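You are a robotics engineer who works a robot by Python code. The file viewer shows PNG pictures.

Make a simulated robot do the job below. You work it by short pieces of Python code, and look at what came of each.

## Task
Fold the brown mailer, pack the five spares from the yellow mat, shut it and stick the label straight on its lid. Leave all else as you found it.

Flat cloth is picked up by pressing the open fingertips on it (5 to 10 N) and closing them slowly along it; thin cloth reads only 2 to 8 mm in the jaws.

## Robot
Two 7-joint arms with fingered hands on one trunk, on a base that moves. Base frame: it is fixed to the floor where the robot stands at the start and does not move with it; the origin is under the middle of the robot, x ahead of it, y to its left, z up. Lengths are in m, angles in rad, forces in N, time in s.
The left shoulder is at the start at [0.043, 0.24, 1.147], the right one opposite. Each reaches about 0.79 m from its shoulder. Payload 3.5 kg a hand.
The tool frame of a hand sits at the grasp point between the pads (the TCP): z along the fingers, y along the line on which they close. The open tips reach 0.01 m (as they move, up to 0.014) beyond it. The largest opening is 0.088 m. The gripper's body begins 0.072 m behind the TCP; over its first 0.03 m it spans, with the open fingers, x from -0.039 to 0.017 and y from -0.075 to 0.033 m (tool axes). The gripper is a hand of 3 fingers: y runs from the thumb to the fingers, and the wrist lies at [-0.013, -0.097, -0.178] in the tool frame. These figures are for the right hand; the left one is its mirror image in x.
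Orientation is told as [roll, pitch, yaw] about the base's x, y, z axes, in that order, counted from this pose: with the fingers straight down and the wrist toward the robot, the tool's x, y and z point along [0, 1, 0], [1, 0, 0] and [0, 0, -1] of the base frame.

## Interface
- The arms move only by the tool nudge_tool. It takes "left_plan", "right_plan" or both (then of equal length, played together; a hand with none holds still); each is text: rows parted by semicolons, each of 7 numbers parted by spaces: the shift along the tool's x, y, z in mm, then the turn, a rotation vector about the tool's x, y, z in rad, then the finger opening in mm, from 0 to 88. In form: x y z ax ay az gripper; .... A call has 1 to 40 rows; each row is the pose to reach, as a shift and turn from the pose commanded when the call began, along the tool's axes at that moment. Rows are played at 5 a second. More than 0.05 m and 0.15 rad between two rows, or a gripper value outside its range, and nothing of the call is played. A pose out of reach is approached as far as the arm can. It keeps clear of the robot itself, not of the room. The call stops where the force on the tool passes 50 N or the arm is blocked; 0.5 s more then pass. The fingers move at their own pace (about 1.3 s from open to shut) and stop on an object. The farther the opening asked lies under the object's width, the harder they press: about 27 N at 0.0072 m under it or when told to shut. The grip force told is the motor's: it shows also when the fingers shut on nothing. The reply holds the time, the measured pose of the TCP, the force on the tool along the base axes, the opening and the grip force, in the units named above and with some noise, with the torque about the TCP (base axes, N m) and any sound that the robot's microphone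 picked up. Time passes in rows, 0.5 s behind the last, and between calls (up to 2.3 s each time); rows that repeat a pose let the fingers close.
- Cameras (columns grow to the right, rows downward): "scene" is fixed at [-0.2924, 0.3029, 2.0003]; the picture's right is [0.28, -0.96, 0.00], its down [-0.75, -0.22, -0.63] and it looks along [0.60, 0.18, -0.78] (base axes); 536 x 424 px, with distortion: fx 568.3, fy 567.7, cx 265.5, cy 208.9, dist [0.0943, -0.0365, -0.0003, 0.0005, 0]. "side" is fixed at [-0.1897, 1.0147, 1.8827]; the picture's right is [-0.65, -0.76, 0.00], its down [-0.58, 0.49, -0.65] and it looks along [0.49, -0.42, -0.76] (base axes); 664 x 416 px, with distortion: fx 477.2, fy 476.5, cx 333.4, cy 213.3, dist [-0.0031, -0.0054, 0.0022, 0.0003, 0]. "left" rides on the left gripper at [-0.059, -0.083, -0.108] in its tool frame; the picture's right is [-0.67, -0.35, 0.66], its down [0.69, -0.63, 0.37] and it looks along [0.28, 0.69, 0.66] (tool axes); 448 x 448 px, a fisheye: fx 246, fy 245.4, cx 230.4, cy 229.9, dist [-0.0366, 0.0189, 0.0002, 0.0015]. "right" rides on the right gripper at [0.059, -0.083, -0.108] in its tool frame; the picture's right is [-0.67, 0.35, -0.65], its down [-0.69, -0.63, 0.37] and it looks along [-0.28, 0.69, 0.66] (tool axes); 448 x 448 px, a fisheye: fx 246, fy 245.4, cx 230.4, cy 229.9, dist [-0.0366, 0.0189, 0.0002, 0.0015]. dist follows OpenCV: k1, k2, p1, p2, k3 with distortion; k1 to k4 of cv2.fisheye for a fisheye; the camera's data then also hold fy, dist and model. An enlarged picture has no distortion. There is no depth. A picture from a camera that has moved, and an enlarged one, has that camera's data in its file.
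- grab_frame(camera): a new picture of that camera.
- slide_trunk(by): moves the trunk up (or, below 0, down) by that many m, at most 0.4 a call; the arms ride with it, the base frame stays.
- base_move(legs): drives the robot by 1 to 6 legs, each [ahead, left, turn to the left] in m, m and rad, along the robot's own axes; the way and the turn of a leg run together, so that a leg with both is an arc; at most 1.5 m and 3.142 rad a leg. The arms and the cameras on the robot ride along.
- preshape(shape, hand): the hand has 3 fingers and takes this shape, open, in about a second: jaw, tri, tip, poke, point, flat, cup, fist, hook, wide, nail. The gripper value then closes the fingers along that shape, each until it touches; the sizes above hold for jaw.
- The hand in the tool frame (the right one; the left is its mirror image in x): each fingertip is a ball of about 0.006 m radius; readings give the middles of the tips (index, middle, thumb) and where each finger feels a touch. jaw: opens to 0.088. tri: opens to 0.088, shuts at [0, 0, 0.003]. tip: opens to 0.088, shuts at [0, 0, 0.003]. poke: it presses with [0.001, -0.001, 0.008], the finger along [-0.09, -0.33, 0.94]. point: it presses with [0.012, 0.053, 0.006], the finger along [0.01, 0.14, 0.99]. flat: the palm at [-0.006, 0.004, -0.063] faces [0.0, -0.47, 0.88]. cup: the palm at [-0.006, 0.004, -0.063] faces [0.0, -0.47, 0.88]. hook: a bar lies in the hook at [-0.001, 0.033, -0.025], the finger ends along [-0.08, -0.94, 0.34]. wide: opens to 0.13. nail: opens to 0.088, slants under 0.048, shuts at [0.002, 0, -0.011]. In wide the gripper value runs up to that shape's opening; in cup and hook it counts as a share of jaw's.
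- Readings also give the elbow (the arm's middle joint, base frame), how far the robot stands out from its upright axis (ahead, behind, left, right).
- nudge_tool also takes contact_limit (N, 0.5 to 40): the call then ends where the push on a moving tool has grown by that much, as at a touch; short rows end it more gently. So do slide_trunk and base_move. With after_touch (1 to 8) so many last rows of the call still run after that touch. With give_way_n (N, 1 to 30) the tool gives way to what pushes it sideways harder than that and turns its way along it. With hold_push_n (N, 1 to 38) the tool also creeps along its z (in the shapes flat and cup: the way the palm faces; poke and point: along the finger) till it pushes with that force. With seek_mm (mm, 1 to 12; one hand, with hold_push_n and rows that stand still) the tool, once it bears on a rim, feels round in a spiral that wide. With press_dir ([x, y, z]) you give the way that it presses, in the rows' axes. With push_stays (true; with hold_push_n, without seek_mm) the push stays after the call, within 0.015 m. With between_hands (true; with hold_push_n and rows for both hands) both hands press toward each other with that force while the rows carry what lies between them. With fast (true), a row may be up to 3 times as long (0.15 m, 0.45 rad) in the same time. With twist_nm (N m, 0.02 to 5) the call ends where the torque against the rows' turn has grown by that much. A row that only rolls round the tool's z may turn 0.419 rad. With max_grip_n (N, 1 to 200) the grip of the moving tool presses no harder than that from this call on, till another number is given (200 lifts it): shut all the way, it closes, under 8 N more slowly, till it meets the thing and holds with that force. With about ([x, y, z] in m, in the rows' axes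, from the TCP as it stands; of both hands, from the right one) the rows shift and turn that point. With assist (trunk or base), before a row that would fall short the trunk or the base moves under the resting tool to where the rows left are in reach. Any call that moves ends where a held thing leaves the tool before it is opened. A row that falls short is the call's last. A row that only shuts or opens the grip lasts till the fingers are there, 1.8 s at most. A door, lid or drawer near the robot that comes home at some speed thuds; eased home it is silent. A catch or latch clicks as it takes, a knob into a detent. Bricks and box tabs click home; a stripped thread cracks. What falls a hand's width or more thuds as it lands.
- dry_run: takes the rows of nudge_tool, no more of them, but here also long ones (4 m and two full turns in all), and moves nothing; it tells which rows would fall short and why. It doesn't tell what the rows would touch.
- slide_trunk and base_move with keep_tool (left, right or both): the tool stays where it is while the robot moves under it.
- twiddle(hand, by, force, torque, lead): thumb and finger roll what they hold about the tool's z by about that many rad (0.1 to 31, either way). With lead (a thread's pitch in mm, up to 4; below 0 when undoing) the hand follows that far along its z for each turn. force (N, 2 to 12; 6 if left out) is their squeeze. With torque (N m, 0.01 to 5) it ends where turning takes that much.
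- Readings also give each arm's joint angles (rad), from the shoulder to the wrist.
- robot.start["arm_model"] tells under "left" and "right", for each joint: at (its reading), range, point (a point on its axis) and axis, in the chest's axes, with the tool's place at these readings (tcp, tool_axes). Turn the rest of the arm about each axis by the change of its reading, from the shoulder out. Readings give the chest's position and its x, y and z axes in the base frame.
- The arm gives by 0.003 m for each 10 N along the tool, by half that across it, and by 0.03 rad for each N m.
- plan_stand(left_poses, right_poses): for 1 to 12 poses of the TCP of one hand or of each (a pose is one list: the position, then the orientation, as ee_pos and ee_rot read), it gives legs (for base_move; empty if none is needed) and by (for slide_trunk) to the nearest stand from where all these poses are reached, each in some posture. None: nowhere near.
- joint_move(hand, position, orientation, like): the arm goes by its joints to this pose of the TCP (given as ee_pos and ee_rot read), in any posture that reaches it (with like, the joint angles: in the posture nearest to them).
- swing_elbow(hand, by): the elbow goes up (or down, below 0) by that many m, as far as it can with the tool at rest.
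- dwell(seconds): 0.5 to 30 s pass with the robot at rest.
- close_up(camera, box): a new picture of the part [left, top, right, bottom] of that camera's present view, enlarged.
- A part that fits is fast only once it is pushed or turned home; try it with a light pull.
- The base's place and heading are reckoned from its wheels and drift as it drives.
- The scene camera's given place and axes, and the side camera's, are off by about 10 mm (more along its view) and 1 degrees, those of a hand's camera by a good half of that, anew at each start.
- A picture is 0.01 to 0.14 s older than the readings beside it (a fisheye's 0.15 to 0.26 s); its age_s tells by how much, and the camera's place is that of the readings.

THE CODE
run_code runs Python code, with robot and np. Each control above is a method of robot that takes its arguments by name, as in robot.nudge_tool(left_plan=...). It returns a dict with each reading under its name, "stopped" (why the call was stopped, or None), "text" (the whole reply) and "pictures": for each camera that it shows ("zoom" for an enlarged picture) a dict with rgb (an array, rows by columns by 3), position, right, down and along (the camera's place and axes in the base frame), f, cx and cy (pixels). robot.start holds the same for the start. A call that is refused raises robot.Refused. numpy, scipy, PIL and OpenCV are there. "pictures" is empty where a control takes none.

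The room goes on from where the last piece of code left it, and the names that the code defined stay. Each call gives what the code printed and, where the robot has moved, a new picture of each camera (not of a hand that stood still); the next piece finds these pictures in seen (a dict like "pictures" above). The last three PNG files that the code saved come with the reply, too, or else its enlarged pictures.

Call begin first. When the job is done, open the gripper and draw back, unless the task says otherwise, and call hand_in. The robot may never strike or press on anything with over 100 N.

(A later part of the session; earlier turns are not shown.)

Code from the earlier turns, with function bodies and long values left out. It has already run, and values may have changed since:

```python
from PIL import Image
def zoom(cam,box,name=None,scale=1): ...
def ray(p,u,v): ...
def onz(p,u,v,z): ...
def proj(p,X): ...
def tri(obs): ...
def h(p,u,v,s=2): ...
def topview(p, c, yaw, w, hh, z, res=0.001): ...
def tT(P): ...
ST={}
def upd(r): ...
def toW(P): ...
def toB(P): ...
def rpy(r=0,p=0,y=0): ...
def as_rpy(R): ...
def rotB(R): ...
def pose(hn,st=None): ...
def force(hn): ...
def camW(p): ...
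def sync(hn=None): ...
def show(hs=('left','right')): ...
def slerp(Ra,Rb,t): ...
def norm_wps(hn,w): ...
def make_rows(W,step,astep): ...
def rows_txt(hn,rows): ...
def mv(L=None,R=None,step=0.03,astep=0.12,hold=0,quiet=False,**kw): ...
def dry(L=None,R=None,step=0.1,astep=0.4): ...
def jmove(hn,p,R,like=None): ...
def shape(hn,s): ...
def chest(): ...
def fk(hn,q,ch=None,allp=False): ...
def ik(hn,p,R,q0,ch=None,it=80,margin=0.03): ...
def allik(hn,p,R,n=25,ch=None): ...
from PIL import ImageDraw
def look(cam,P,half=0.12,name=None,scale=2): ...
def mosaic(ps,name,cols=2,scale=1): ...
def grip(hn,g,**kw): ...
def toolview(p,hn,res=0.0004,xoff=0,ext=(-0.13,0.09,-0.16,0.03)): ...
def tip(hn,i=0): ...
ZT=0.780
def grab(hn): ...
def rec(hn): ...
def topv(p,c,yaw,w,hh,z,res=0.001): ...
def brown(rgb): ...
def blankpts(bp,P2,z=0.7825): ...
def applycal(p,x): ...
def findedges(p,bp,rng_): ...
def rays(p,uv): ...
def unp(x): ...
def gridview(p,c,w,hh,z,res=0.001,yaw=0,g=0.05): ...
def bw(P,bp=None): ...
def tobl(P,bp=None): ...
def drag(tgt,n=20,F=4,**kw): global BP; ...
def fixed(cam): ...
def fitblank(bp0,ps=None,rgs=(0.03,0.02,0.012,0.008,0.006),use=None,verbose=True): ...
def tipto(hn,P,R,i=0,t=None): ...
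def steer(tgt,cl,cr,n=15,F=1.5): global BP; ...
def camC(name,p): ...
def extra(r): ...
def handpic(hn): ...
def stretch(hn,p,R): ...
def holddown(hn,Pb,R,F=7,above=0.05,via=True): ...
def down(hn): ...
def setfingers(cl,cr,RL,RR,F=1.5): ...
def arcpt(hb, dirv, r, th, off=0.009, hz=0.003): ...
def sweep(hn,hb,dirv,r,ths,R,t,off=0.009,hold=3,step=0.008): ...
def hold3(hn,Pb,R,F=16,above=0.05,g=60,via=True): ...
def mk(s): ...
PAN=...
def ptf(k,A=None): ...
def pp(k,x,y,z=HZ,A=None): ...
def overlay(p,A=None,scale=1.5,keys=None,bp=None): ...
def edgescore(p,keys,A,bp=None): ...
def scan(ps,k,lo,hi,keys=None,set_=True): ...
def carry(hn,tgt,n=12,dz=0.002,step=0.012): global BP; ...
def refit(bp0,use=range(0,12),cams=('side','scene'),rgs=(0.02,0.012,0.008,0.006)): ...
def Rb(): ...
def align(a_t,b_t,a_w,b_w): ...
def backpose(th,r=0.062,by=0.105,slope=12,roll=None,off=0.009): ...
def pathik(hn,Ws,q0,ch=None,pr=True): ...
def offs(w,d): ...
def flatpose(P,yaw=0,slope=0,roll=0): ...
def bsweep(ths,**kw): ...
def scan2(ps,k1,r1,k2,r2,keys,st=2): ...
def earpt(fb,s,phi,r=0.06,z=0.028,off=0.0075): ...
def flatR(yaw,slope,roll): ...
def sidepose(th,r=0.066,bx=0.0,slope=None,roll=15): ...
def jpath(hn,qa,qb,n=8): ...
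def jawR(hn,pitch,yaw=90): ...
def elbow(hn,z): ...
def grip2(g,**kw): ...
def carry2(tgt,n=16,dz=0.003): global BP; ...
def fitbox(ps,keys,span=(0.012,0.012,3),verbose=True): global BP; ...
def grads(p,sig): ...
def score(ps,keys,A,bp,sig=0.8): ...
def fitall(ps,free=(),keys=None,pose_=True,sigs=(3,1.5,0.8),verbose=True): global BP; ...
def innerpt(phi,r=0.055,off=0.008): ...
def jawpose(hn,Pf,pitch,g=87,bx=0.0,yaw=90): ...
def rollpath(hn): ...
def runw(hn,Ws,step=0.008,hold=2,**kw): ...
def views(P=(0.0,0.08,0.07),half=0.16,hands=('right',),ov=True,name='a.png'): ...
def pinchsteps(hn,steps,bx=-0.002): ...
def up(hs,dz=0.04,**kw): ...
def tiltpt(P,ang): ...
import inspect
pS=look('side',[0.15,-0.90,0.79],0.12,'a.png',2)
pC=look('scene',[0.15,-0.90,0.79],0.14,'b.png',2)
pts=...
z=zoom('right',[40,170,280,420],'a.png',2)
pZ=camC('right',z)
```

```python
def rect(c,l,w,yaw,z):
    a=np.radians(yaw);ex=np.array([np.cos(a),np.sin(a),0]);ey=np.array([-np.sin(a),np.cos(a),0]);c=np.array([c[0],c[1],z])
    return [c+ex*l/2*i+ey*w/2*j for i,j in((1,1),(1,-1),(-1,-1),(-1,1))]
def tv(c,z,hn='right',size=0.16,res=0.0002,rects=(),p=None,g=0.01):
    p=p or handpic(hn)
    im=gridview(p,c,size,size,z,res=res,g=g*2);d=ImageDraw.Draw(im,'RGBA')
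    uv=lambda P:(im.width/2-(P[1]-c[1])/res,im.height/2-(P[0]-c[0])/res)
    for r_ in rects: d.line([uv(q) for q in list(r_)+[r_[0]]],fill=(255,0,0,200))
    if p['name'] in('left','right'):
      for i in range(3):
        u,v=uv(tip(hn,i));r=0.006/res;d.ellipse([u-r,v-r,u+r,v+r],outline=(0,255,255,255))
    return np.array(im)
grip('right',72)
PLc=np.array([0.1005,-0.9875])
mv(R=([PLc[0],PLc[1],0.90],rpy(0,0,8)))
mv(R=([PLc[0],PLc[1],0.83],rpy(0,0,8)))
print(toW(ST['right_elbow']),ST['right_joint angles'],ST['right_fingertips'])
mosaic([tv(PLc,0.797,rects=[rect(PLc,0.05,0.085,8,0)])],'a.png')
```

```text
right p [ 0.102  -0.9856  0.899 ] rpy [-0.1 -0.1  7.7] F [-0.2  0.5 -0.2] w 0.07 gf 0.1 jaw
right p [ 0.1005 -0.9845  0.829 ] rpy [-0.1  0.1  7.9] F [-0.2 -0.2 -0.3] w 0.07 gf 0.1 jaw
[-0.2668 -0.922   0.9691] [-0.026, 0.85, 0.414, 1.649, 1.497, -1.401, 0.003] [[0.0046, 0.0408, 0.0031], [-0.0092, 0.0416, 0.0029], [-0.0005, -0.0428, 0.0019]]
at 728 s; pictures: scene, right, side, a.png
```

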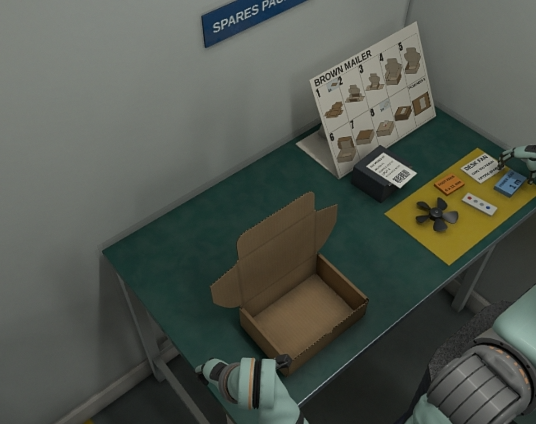

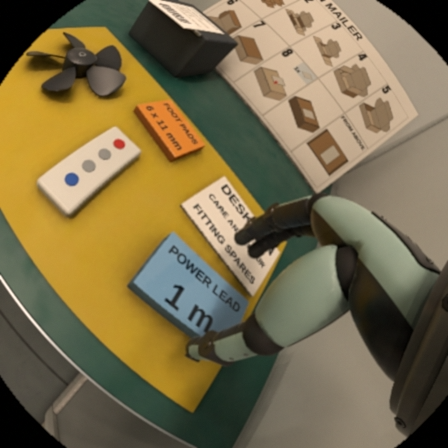

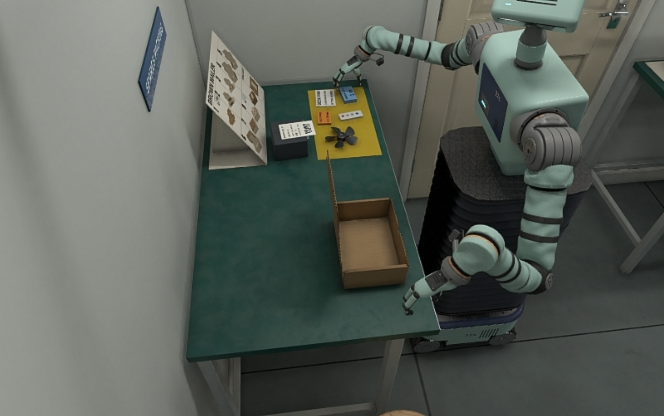

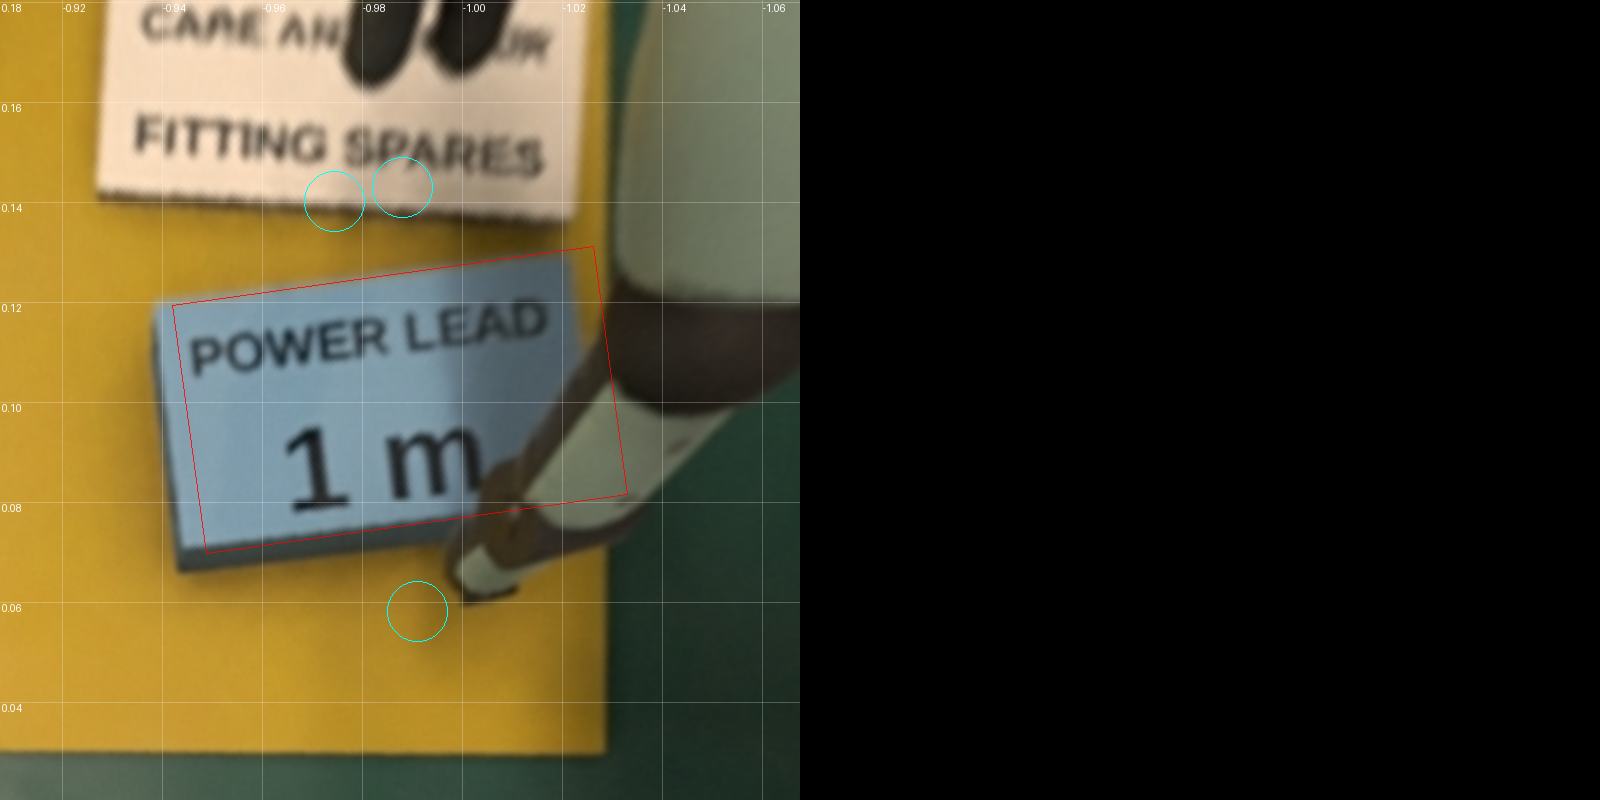

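```python
grip('right',66)
mv(R=([0.1005,-0.983,0.805],rpy(0,0,8)),quiet=True)
r=mv(R=([0.1005,-0.983,0.7925],),step=0.005,contact_limit=4)
r=grip('right',38,max_grip_n=10);print(r['text'][:600])
up(['right'],0.02);show()
print(ST['right_touch'])
```

```text
right p [ 0.101  -0.9837  0.7925] rpy [-0.1  0.2  7.8] F [ 0.4  0.8 -0.3] w 0.0649 gf 0.0 jaw
time_s: 731.8
left_ee_pos: [0.0963, 0.5155, 0.9404]
left_ee_rot: [-0.003, -0.002, 1.234]
left_wrist_force: [0.5, 0.0, -0.1]
left_mean force: [0.01, 0.11, -0.03]
left_wrist_torque: [-0.03, 0.0, 0.01]
left_gripper_width: 0.0504
left_grasp_force: 0.1
left_shape: jaw
left_fingertips: [[-0.0044, 0.0313, 0.0032], [0.0087, 0.0329, 0.0027], [-0.0002, -0.0331, 0.0027]]
left_joint angles: [0.148, 0.56, 0.686, 2.189, 1.447, -2.279, 0.897]
left_elbow: [-0.0193, 0.2403, 0.9128]
right_ee_pos: [0.9427, -0.0313, 0.7925]
right_ee_rot: [-0.001, 0.003, 1.117]
right_wrist_force: [0.3, 0.8, 0.9]
right_mean force: 
left p [0.0844 0.0238 0.9403] rpy [-0.2 -0.1 14.5] F [ 0.3  0.3 -0.4] w 0.0504 gf 0.0 jaw
right p [ 0.101  -0.9843  0.8126] rpy [-0.2  0.2  7.8] F [-0.7  0.6 -0.2] w 0.0447 gf 10.1 jaw
[[0.0044, 0.0247, 0.0032], [-0.009, 0.0244, 0.0032], [-0.0001, -0.0253, 0.0014]]
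at 732 s; pictures: scene, right, side
```

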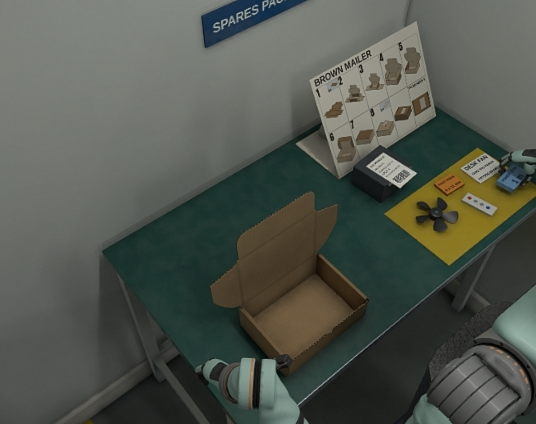

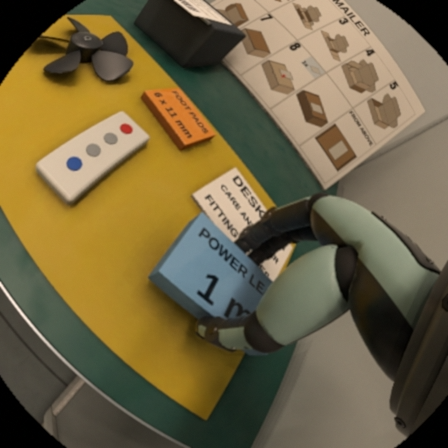

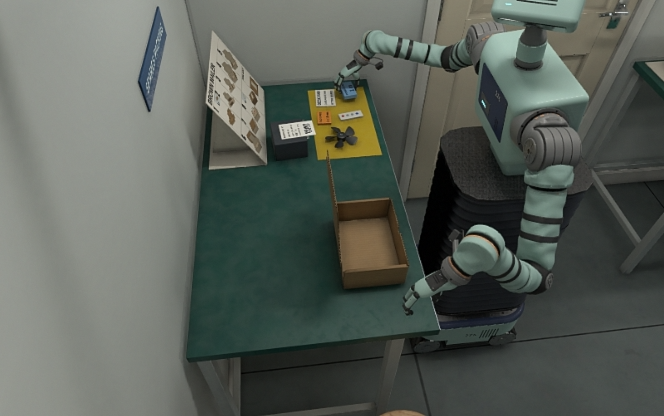

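```python
def drive(dy,dx=0):
    r=upd(robot.base_move(legs=[[dx,dy,0]]));extra(r);sync();return r
up(['right'],0.10)
mv(R=[([0.12,-0.80,0.915],rpy(0,0,30)),([0.13,-0.65,0.915],rpy(0,0,60))],quiet=True)
drive(0.17)
mv(R=[(bw((0.0,-0.10,0.135)),rpy(0,0,85)),(bw((0.008,0.058,0.125)),jawR('right',0))])
print(toW(ST['right_elbow']),ST['right_joint angles'])
ps=views((0,0.0,0.07))
```

```text
>> right_touch: [[0.0055, 0.0254, 0.003], [-0.0081, 0.0248, 0.0031], [-0.0004, -0.0251, 0.0024]]
  >> right_touch: [[0.0046, 0.025, 0.0028], [-0.0092, 0.0252, 0.0026], [-0.0001, -0.0247, 0.0016]]
right p [ 0.1592 -0.1956  0.9072] rpy [ 0.2  0.1 89.6] F [ 0.2  0.4 -0.2] w 0.0444 gf 9.8 jaw
[ 0.0131 -0.5182  0.994 ] [1.04, 0.201, -0.686, 1.499, 1.616, -1.682, 0.026]
at 742 s; pictures: scene, right, left, side, a.png
```

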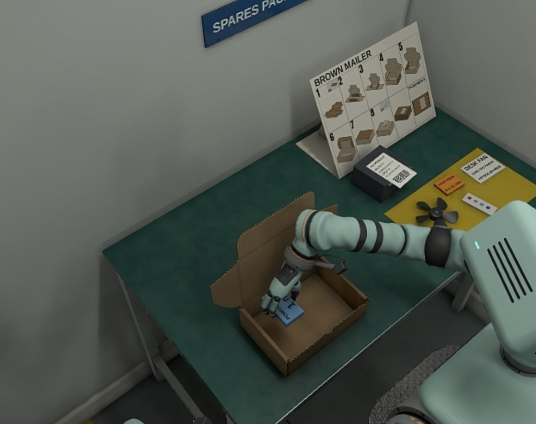

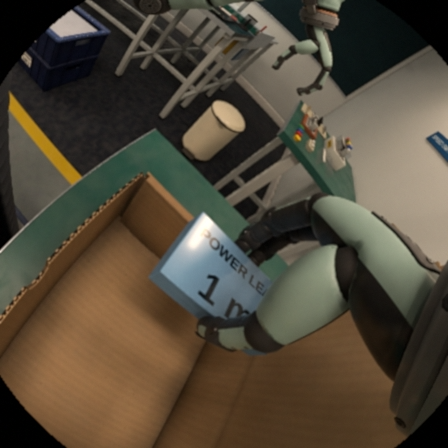

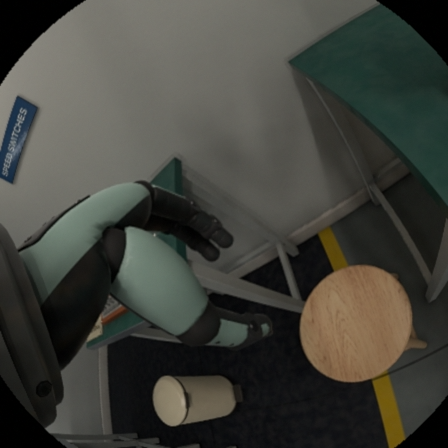

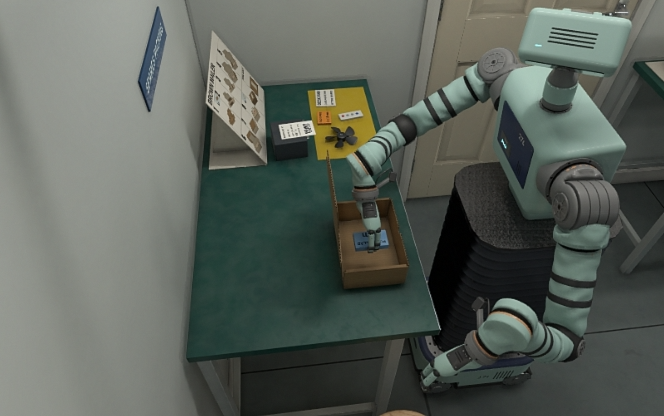

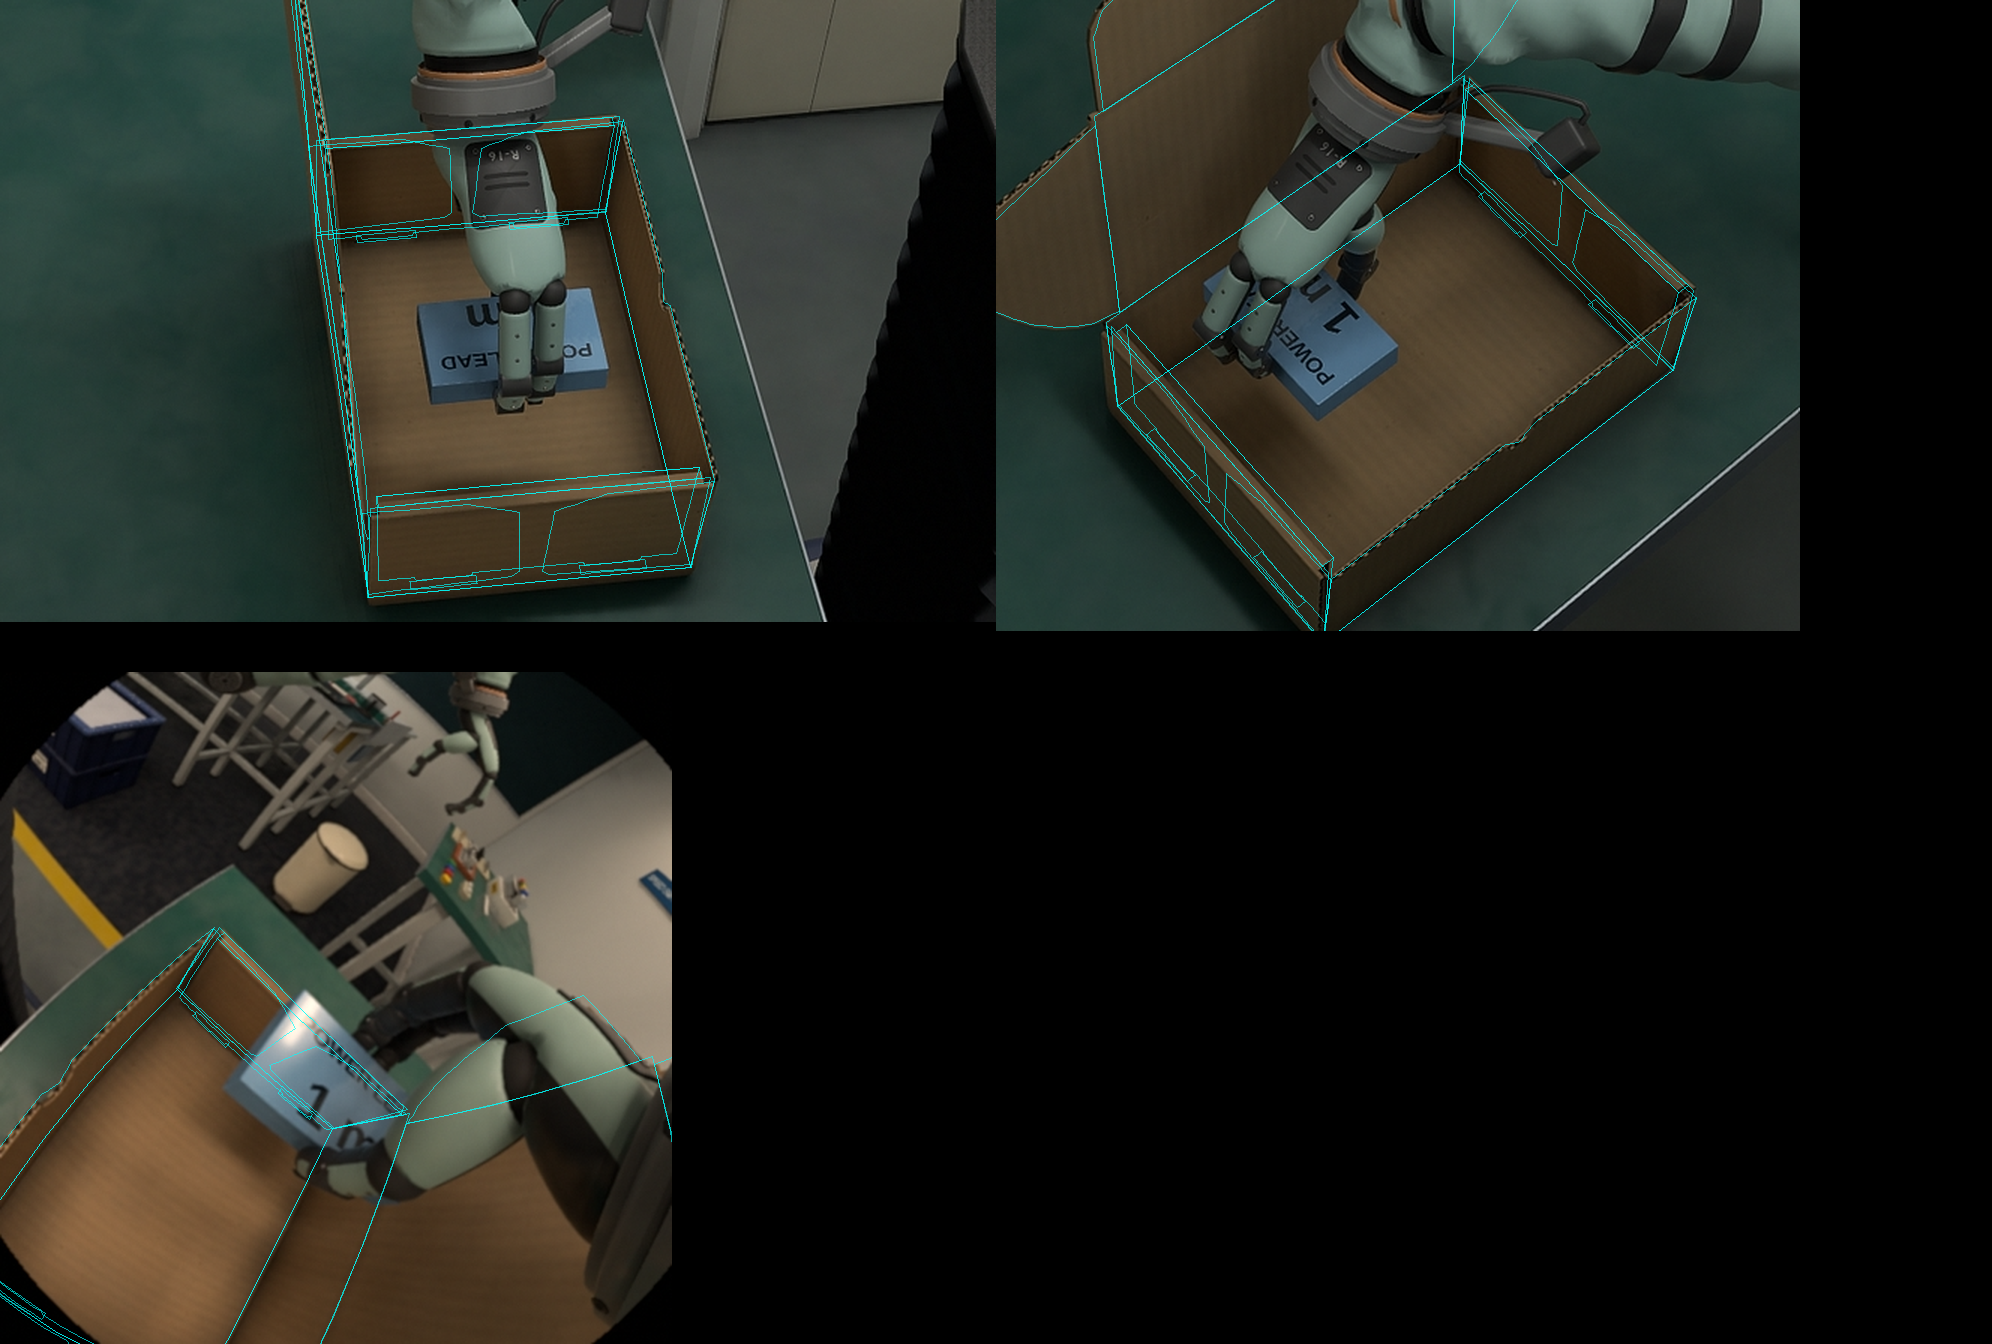

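```python
def place(Pb,R,zc,g):
    r=mv(R=(bw((Pb[0],Pb[1],zc+0.012)),R),step=0.015,contact_limit=5,quiet=True)
    if r['stopped']: show();raise RuntimeError('early')
    r=mv(R=(bw((Pb[0],Pb[1],zc-0.003)),R),step=0.003,contact_limit=2.0)
    print('z above table',pose('right')[0][2]-ZT,'expected',zc)
    grip('right',g)
    up(['right'],0.125-(pose('right')[0][2]-ZT))
place((0.012,0.057),jawR('right',0),0.0145,57)
ps=views((0,0.0,0.04),ov=False)
```

```text
>> right_touch: [[0.0048, 0.025, 0.0032], [-0.0093, 0.0245, 0.0026], [0.0, -0.025, 0.0018]] | stopped in row 5 (right hand): the force on the tool changed by as much as was asked; the commanded pose now lies on the row's line, as far along as the tool got
right p [ 0.1615 -0.1939  0.795 ] rpy [-0.3  0.1 89.6] F [-0.1 -0.8  0.2] w 0.0445 gf 9.7 jaw
z above table 0.015000000000000013 expected 0.0145
at 751 s; pictures: scene, right, side, a.png
```

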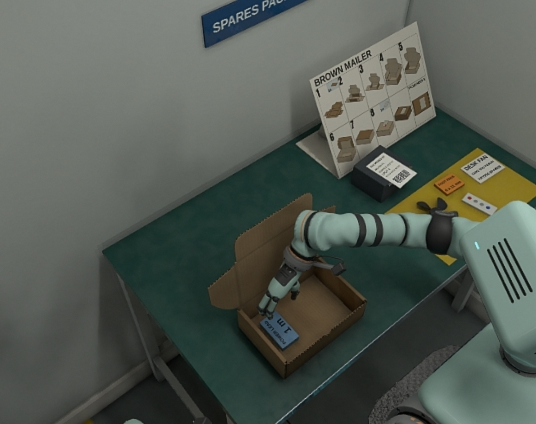

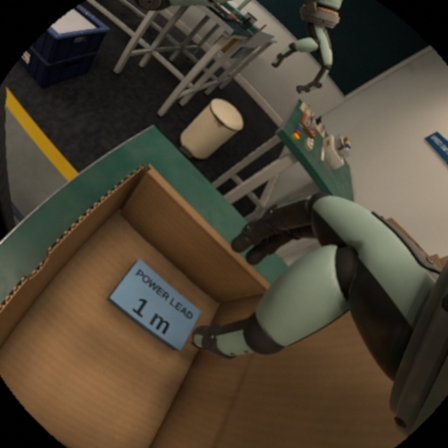

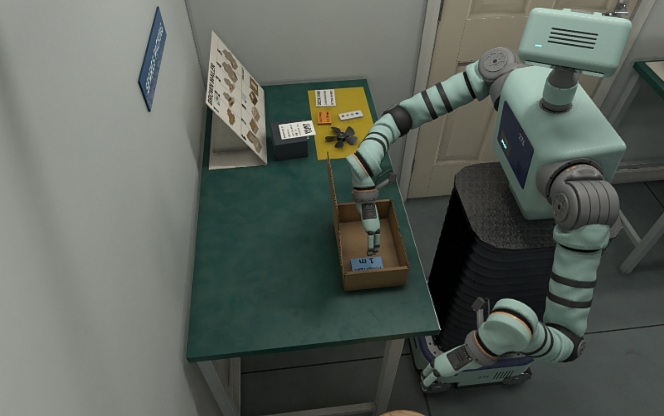

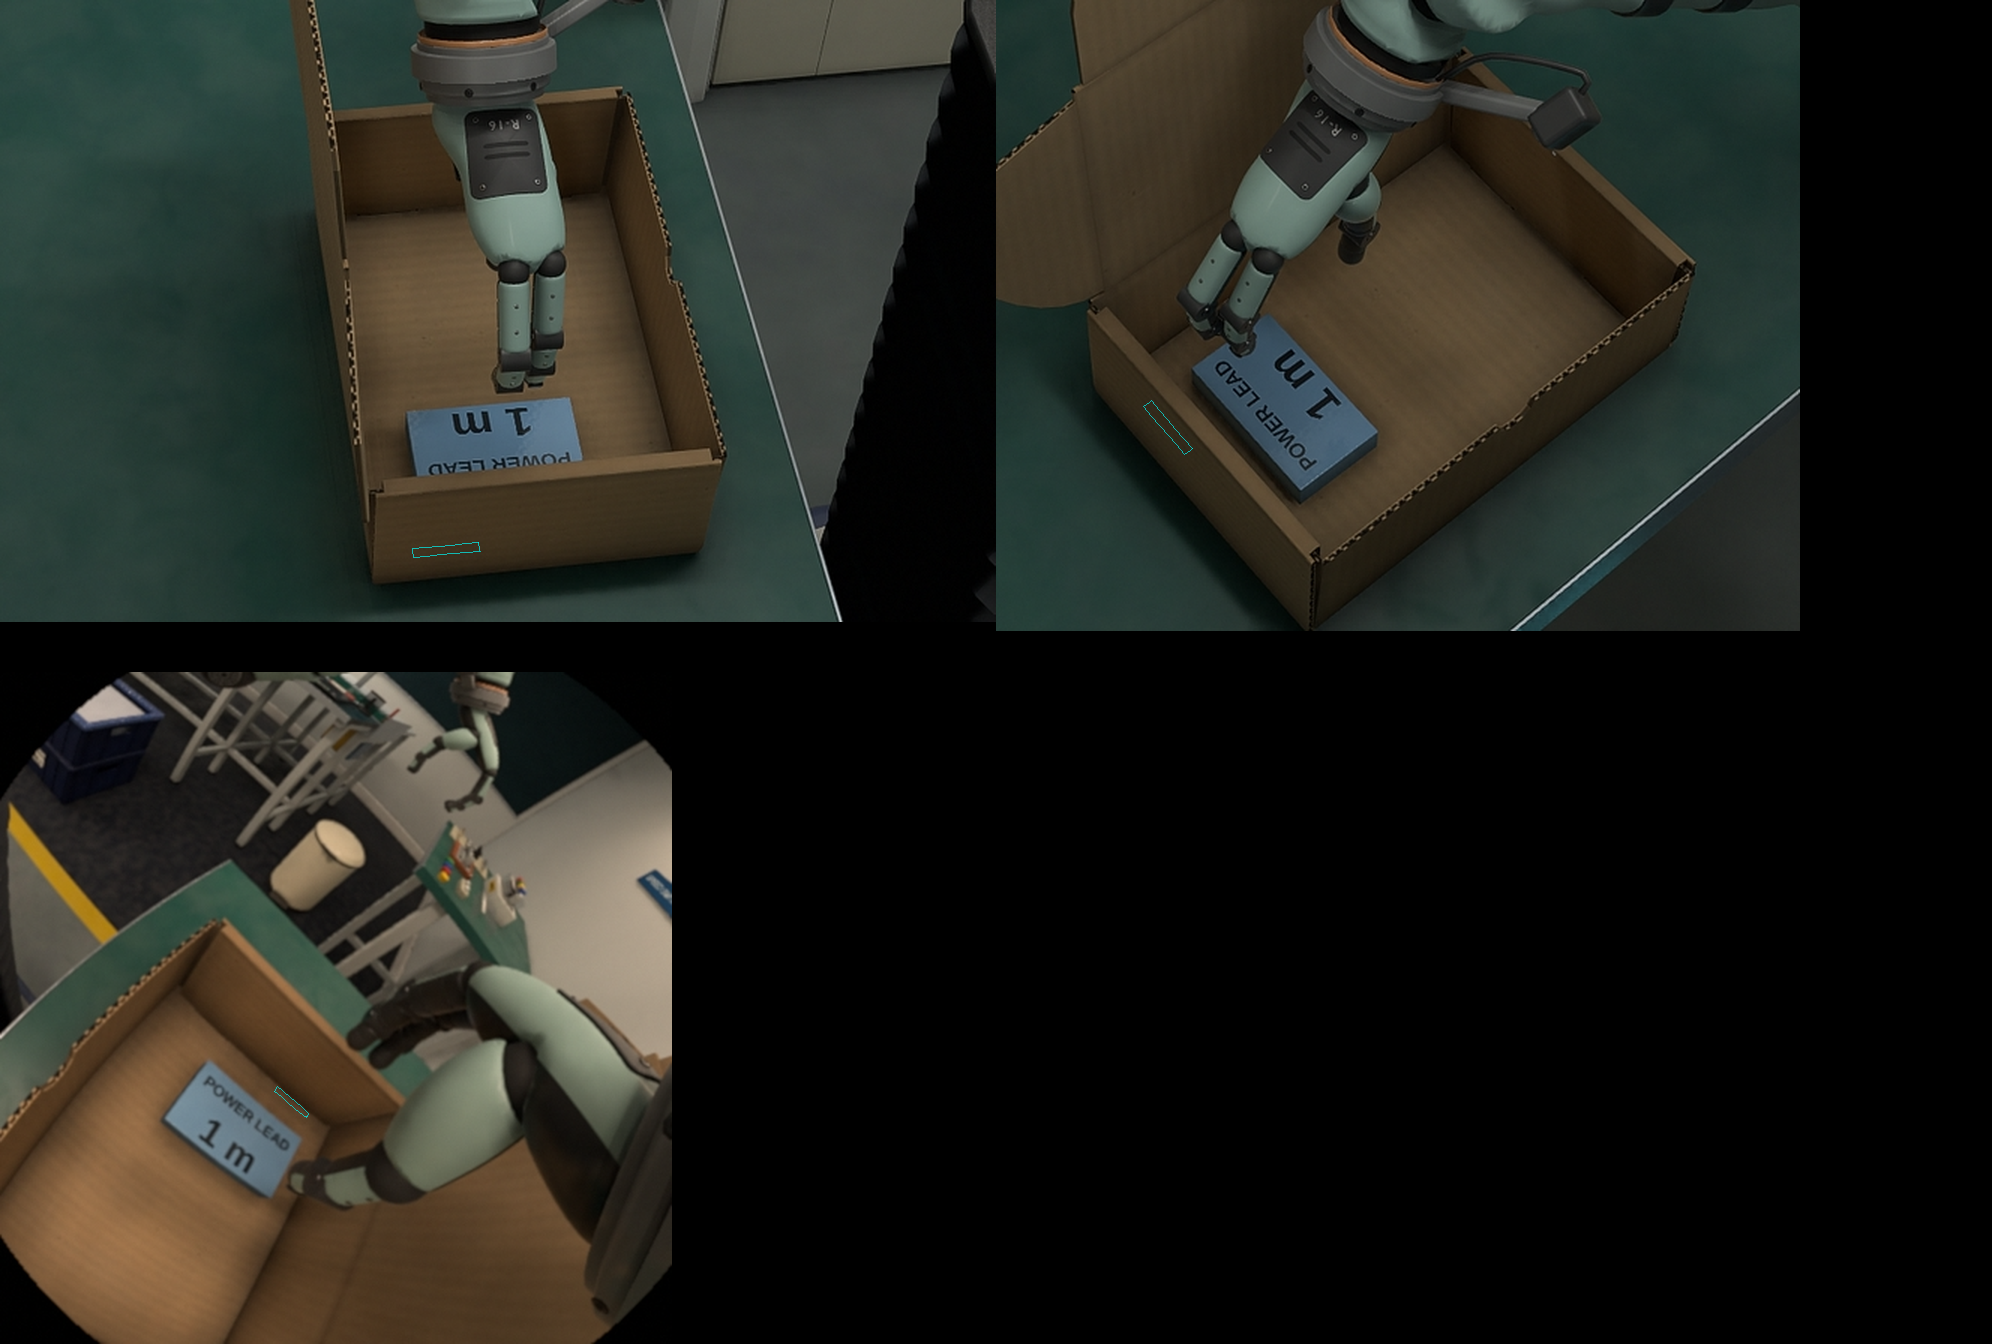

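```python
import copy
PAN0=copy.deepcopy(PAN)
def widen(d):
    for k,(par,a,b,poly) in PAN0.items():
        if k.startswith(('side','spine','inner')):
            s=1 if k.endswith('L') else -1
            PAN[k]=(par,(a[0],a[1]+s*d),(b[0],b[1]+s*d),[(x,y+s*d) for x,y in poly])
widen(2.0)
mv(R=[(bw((0.0,-0.10,0.135)),rpy(0,0,80)),([0.12,-0.50,0.92],rpy(0,0,45))],quiet=True)
ps=views((0,0.0,0.11),half=0.2)
KB=['front','back','lid','tuck','wingL','wingR','sideL','sideR','spineL','spineR']
fitall(ps[:2],free=['front','back','lid'],keys=KB)
mosaic([overlay(p,keys=KB) for p in ps],'a.png',2)
drive(-0.14)
FPc=np.array([0.2075,-0.860])
mv(R=[([0.16,-0.80,0.92],rpy(0,0,10)),([FPc[0],FPc[1],0.88],rpy(0,0,-4))],quiet=True)
grip('right',66)
mv(R=([FPc[0],FPc[1],0.825],rpy(0,0,-4)))
Image.fromarray(tv(FPc,0.791,rects=[rect(FPc,0.05,0.07,-4,0)])).save('b.png')
```

```text
box [ 0.1501 -0.2426] -0.21 {'front': 86.6, 'back': 87.0, 'lid': -0.6}
right p [ 0.2063 -0.8576  0.827 ] rpy [-0.1 -0.2 -4. ] F [-0.1 -0.4 -0.2] w 0.0663 gf 0.1 jaw
at 759 s; pictures: scene, right, left, side, a.png, b.png
```

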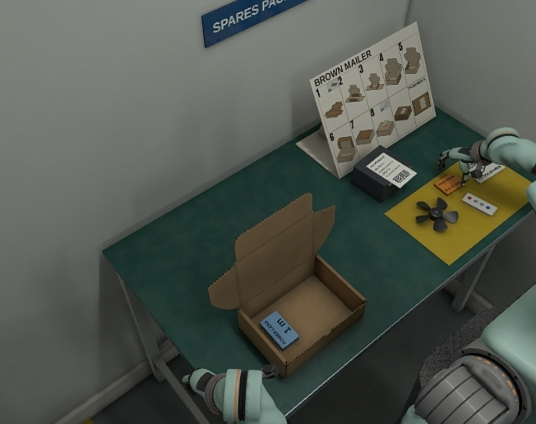

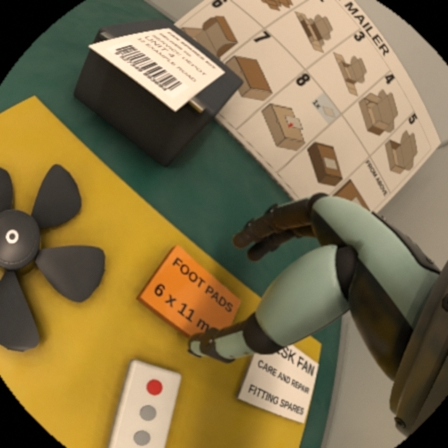

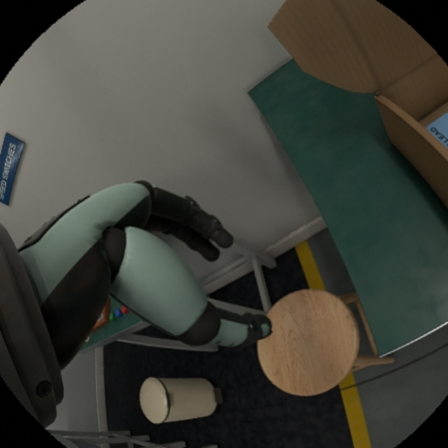

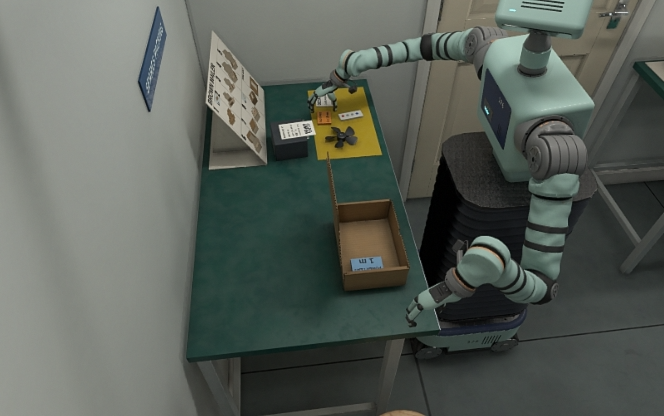

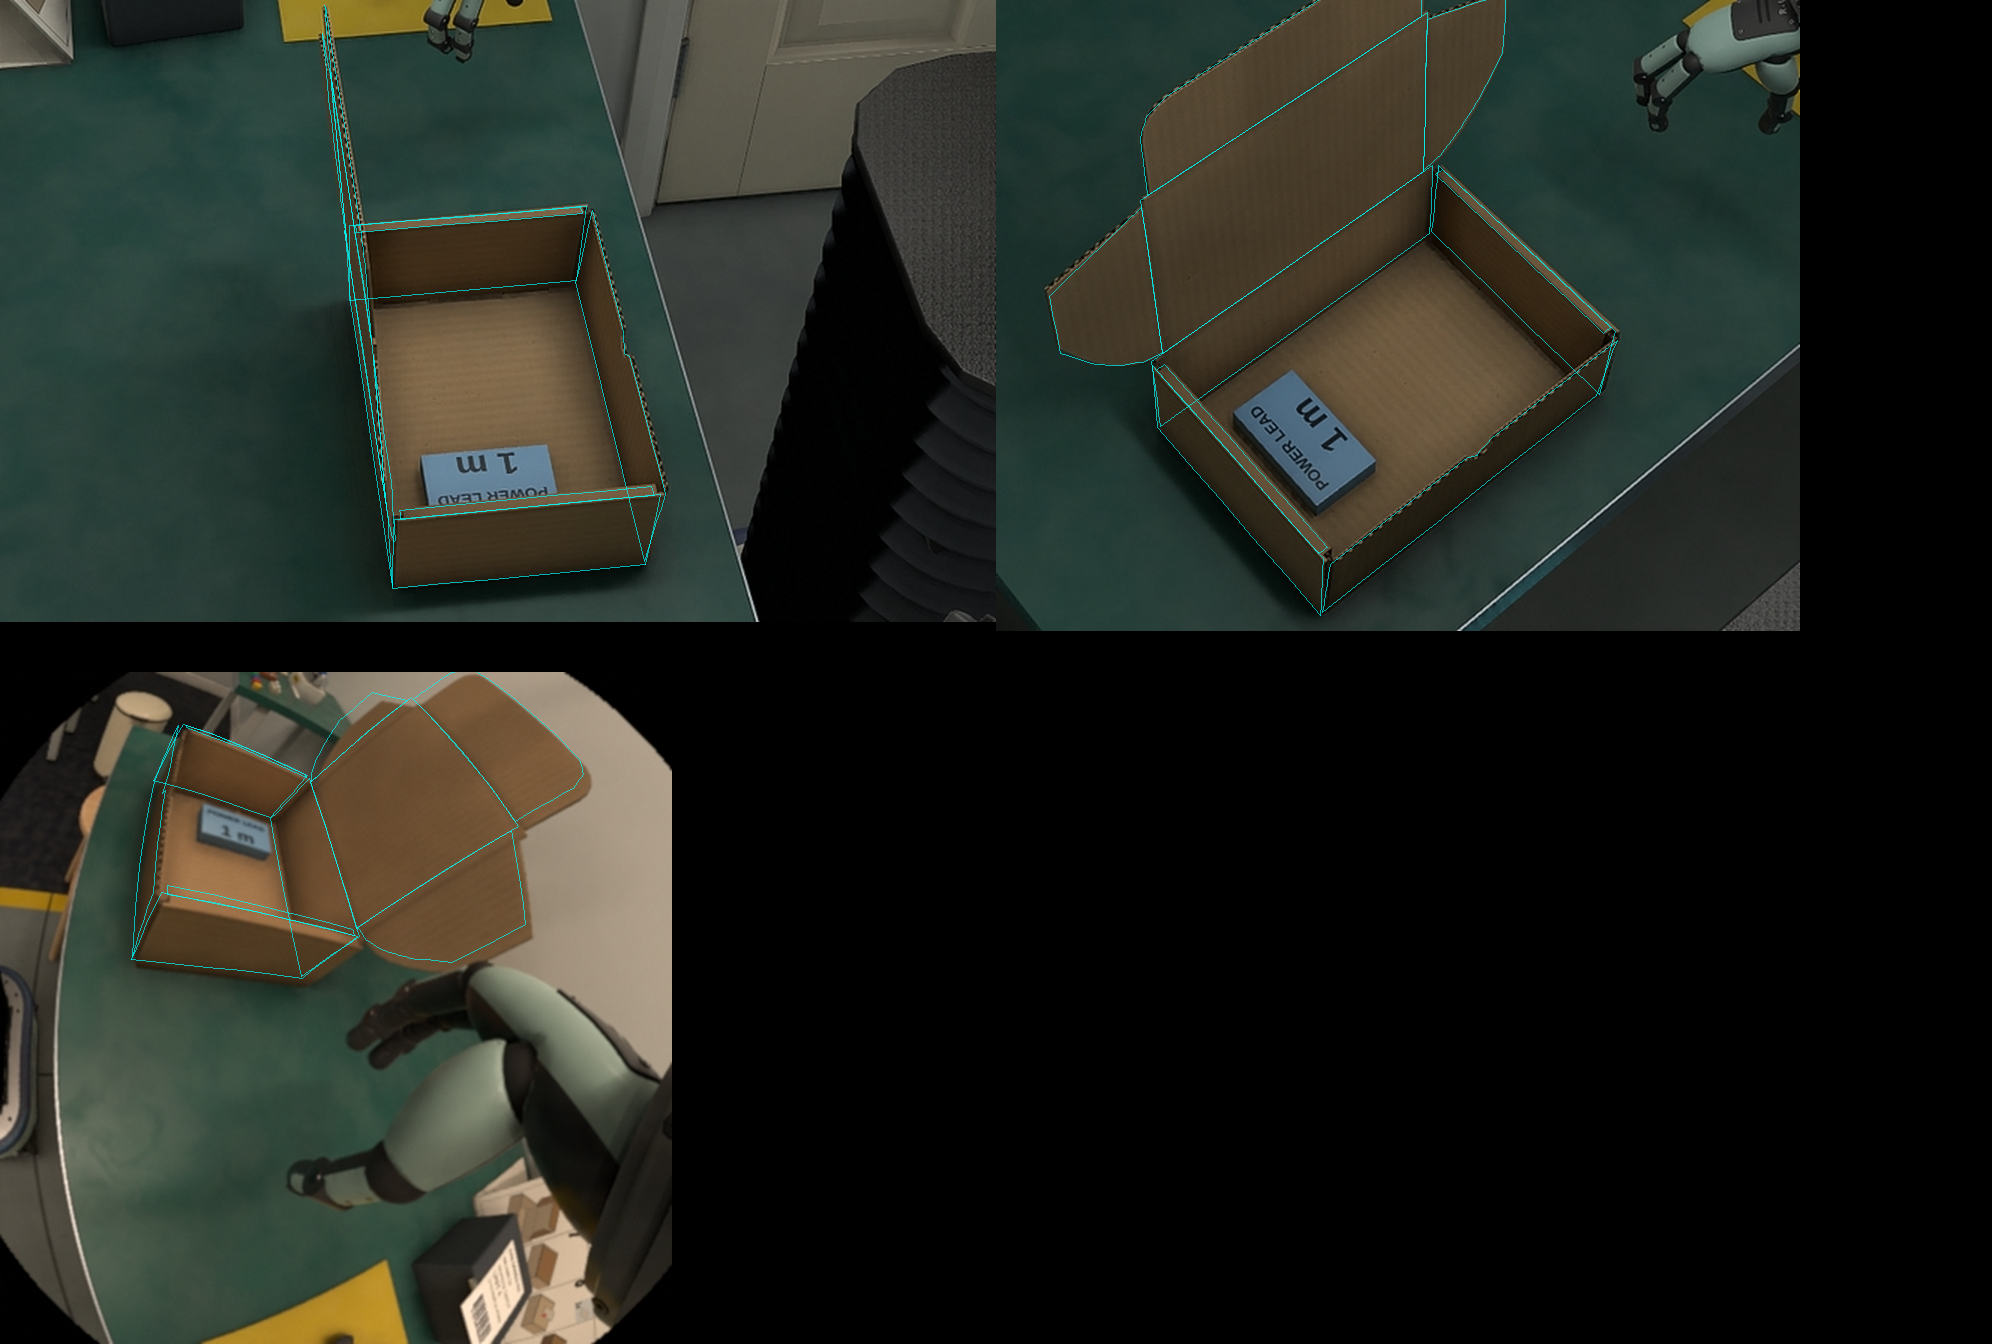

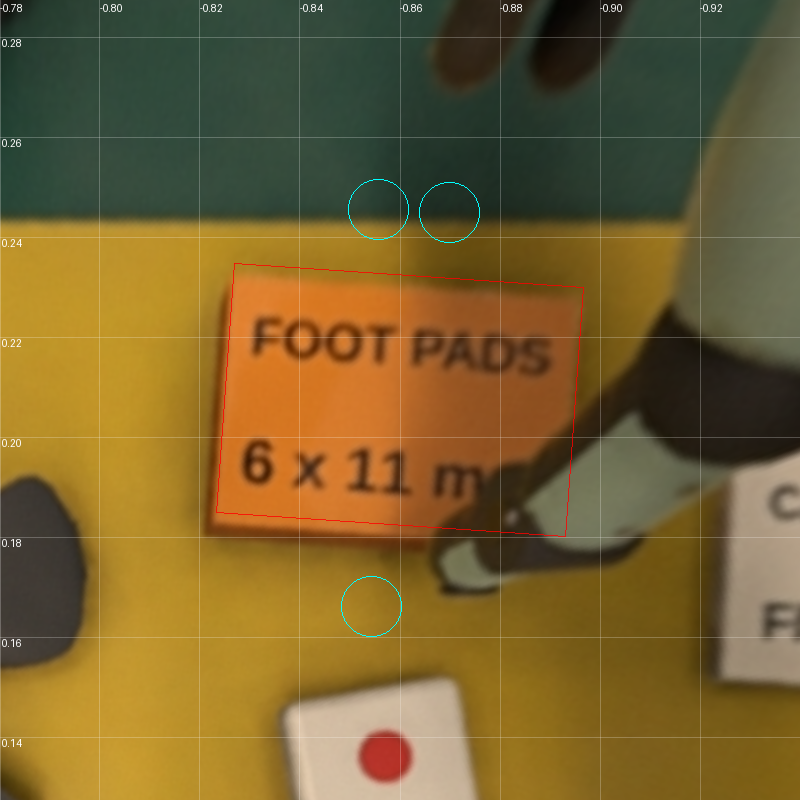

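```python
mv(R=([0.2065,-0.859,0.800],rpy(0,0,-4)),quiet=True)
r=mv(R=([0.2065,-0.859,0.786],),step=0.002,contact_limit=2)
zt=pose('right')[0][2];print('touch z',zt,ST['right_fingertips'],ST.get('right_touch'))
mv(R=([0.2065,-0.859,zt+0.0008],),quiet=True)
r=grip('right',38,max_grip_n=10);show()
up(['right'],0.02);show()
print(ST['right_touch'])
```

```text
>> right_touch: [-, [-0.0059, 0.0406, 0.0104], -] | stopped in row 5 (right hand): the force on the tool changed by as much as was asked; the commanded pose now lies on the row's line, as far along as the tool got
right p [ 0.2066 -0.86    0.7925] rpy [-0.2 -0.2 -4. ] F [ 0.2 -0.6  0.8] w 0.0668 gf 0.0 jaw
touch z 0.7925 [[0.0046, 0.0391, 0.003], [-0.0096, 0.0395, 0.003], [0.0005, -0.0402, 0.0027]] [None, [-0.0059, 0.0406, 0.0104], None]
left p [0.0841 0.052  0.9407] rpy [-0.2 -0.1 14.4] F [-0.4 -0.1  0.5] w 0.0504 gf 0.1 jaw
right p [ 0.2093 -0.8587  0.7924] rpy [-0.2 -0.2 -4.1] F [0.7 0.2 1.8] w 0.0445 gf 9.9 jaw
left p [0.0841 0.0518 0.9408] rpy [-0.2 -0.1 14.4] F [0.6 0.3 0.9] w 0.0504 gf 0.0 jaw
right p [ 0.2115 -0.8594  0.8115] rpy [-0.1 -0.2 -4.2] F [0.5 0.1 0.5] w 0.0439 gf 10.0 jaw
[[0.0049, 0.025, 0.0027], [-0.0088, 0.0244, 0.002], [-0.0003, -0.0247, 0.0024]]
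at 764 s; pictures: scene, right, side
```

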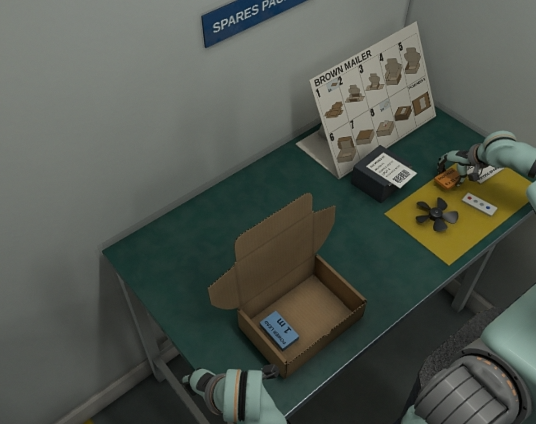

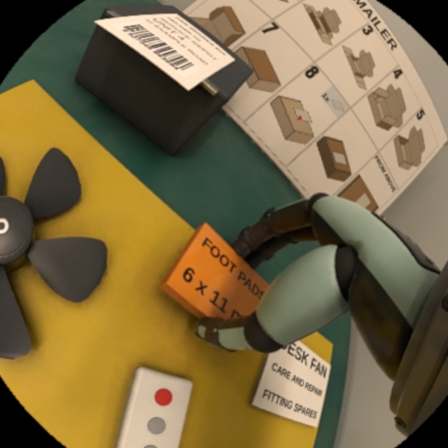

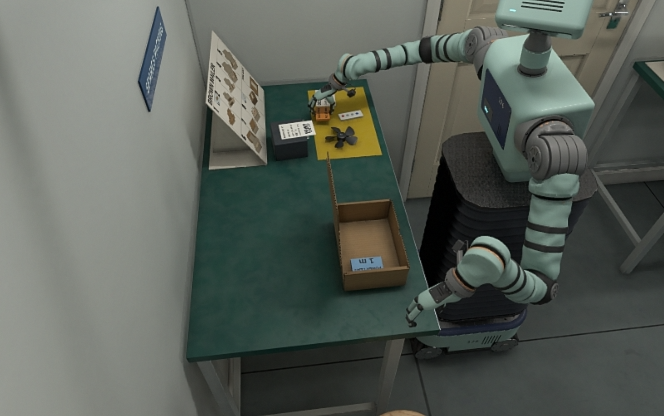

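```python
def settle(): return upd(robot.dwell(seconds=0.5))
up(['right'],0.105)
mv(R=[([0.14,-0.80,0.92],rpy(0,0,25)),([0.13,-0.63,0.915],rpy(0,0,60))],quiet=True)
drive(0.14)
mv(R=[(bw((0.0,-0.10,0.135)),rpy(0,0,85)),(bw((0.010,0.046,0.115)),jawR('right',0))])
settle()
mosaic([overlay(handpic('right'),keys=KB)],'b.png',1)
place((0.011,0.047),jawR('right',0),0.0295,56)
settle()
ps=views((0,0.0,0.04),ov=False)
```

```text
>> right_touch: [[0.0052, 0.024, 0.0027], [-0.0087, 0.0242, 0.003], [-0.0002, -0.0248, 0.0021]]
  >> right_touch: [[0.0054, 0.0241, 0.0024], [-0.0093, 0.0241, 0.0035], [-0.0013, -0.0261, 0.0034]]
right p [ 0.1592 -0.1984  0.8943] rpy [-0.2  0.2 89.8] F [-0.1  0.7  0.7] w 0.0443 gf 9.5 jaw
  >> right_touch: [[0.005, 0.0245, 0.004], [-0.0088, 0.0243, 0.0028], [0.0002, -0.0249, 0.0029]] | stopped in row 5 (right hand): the force on the tool changed by as much as was asked; the commanded pose now lies on the row's line, as far along as the tool got
right p [ 0.1618 -0.1955  0.8086] rpy [-0.2  0.1 89.8] F [0.4 0.  0.7] w 0.0441 gf 10.3 jaw
z above table 0.02859999999999996 expected 0.0295
at 781 s; pictures: scene, right, left, side, b.png, a.png
```

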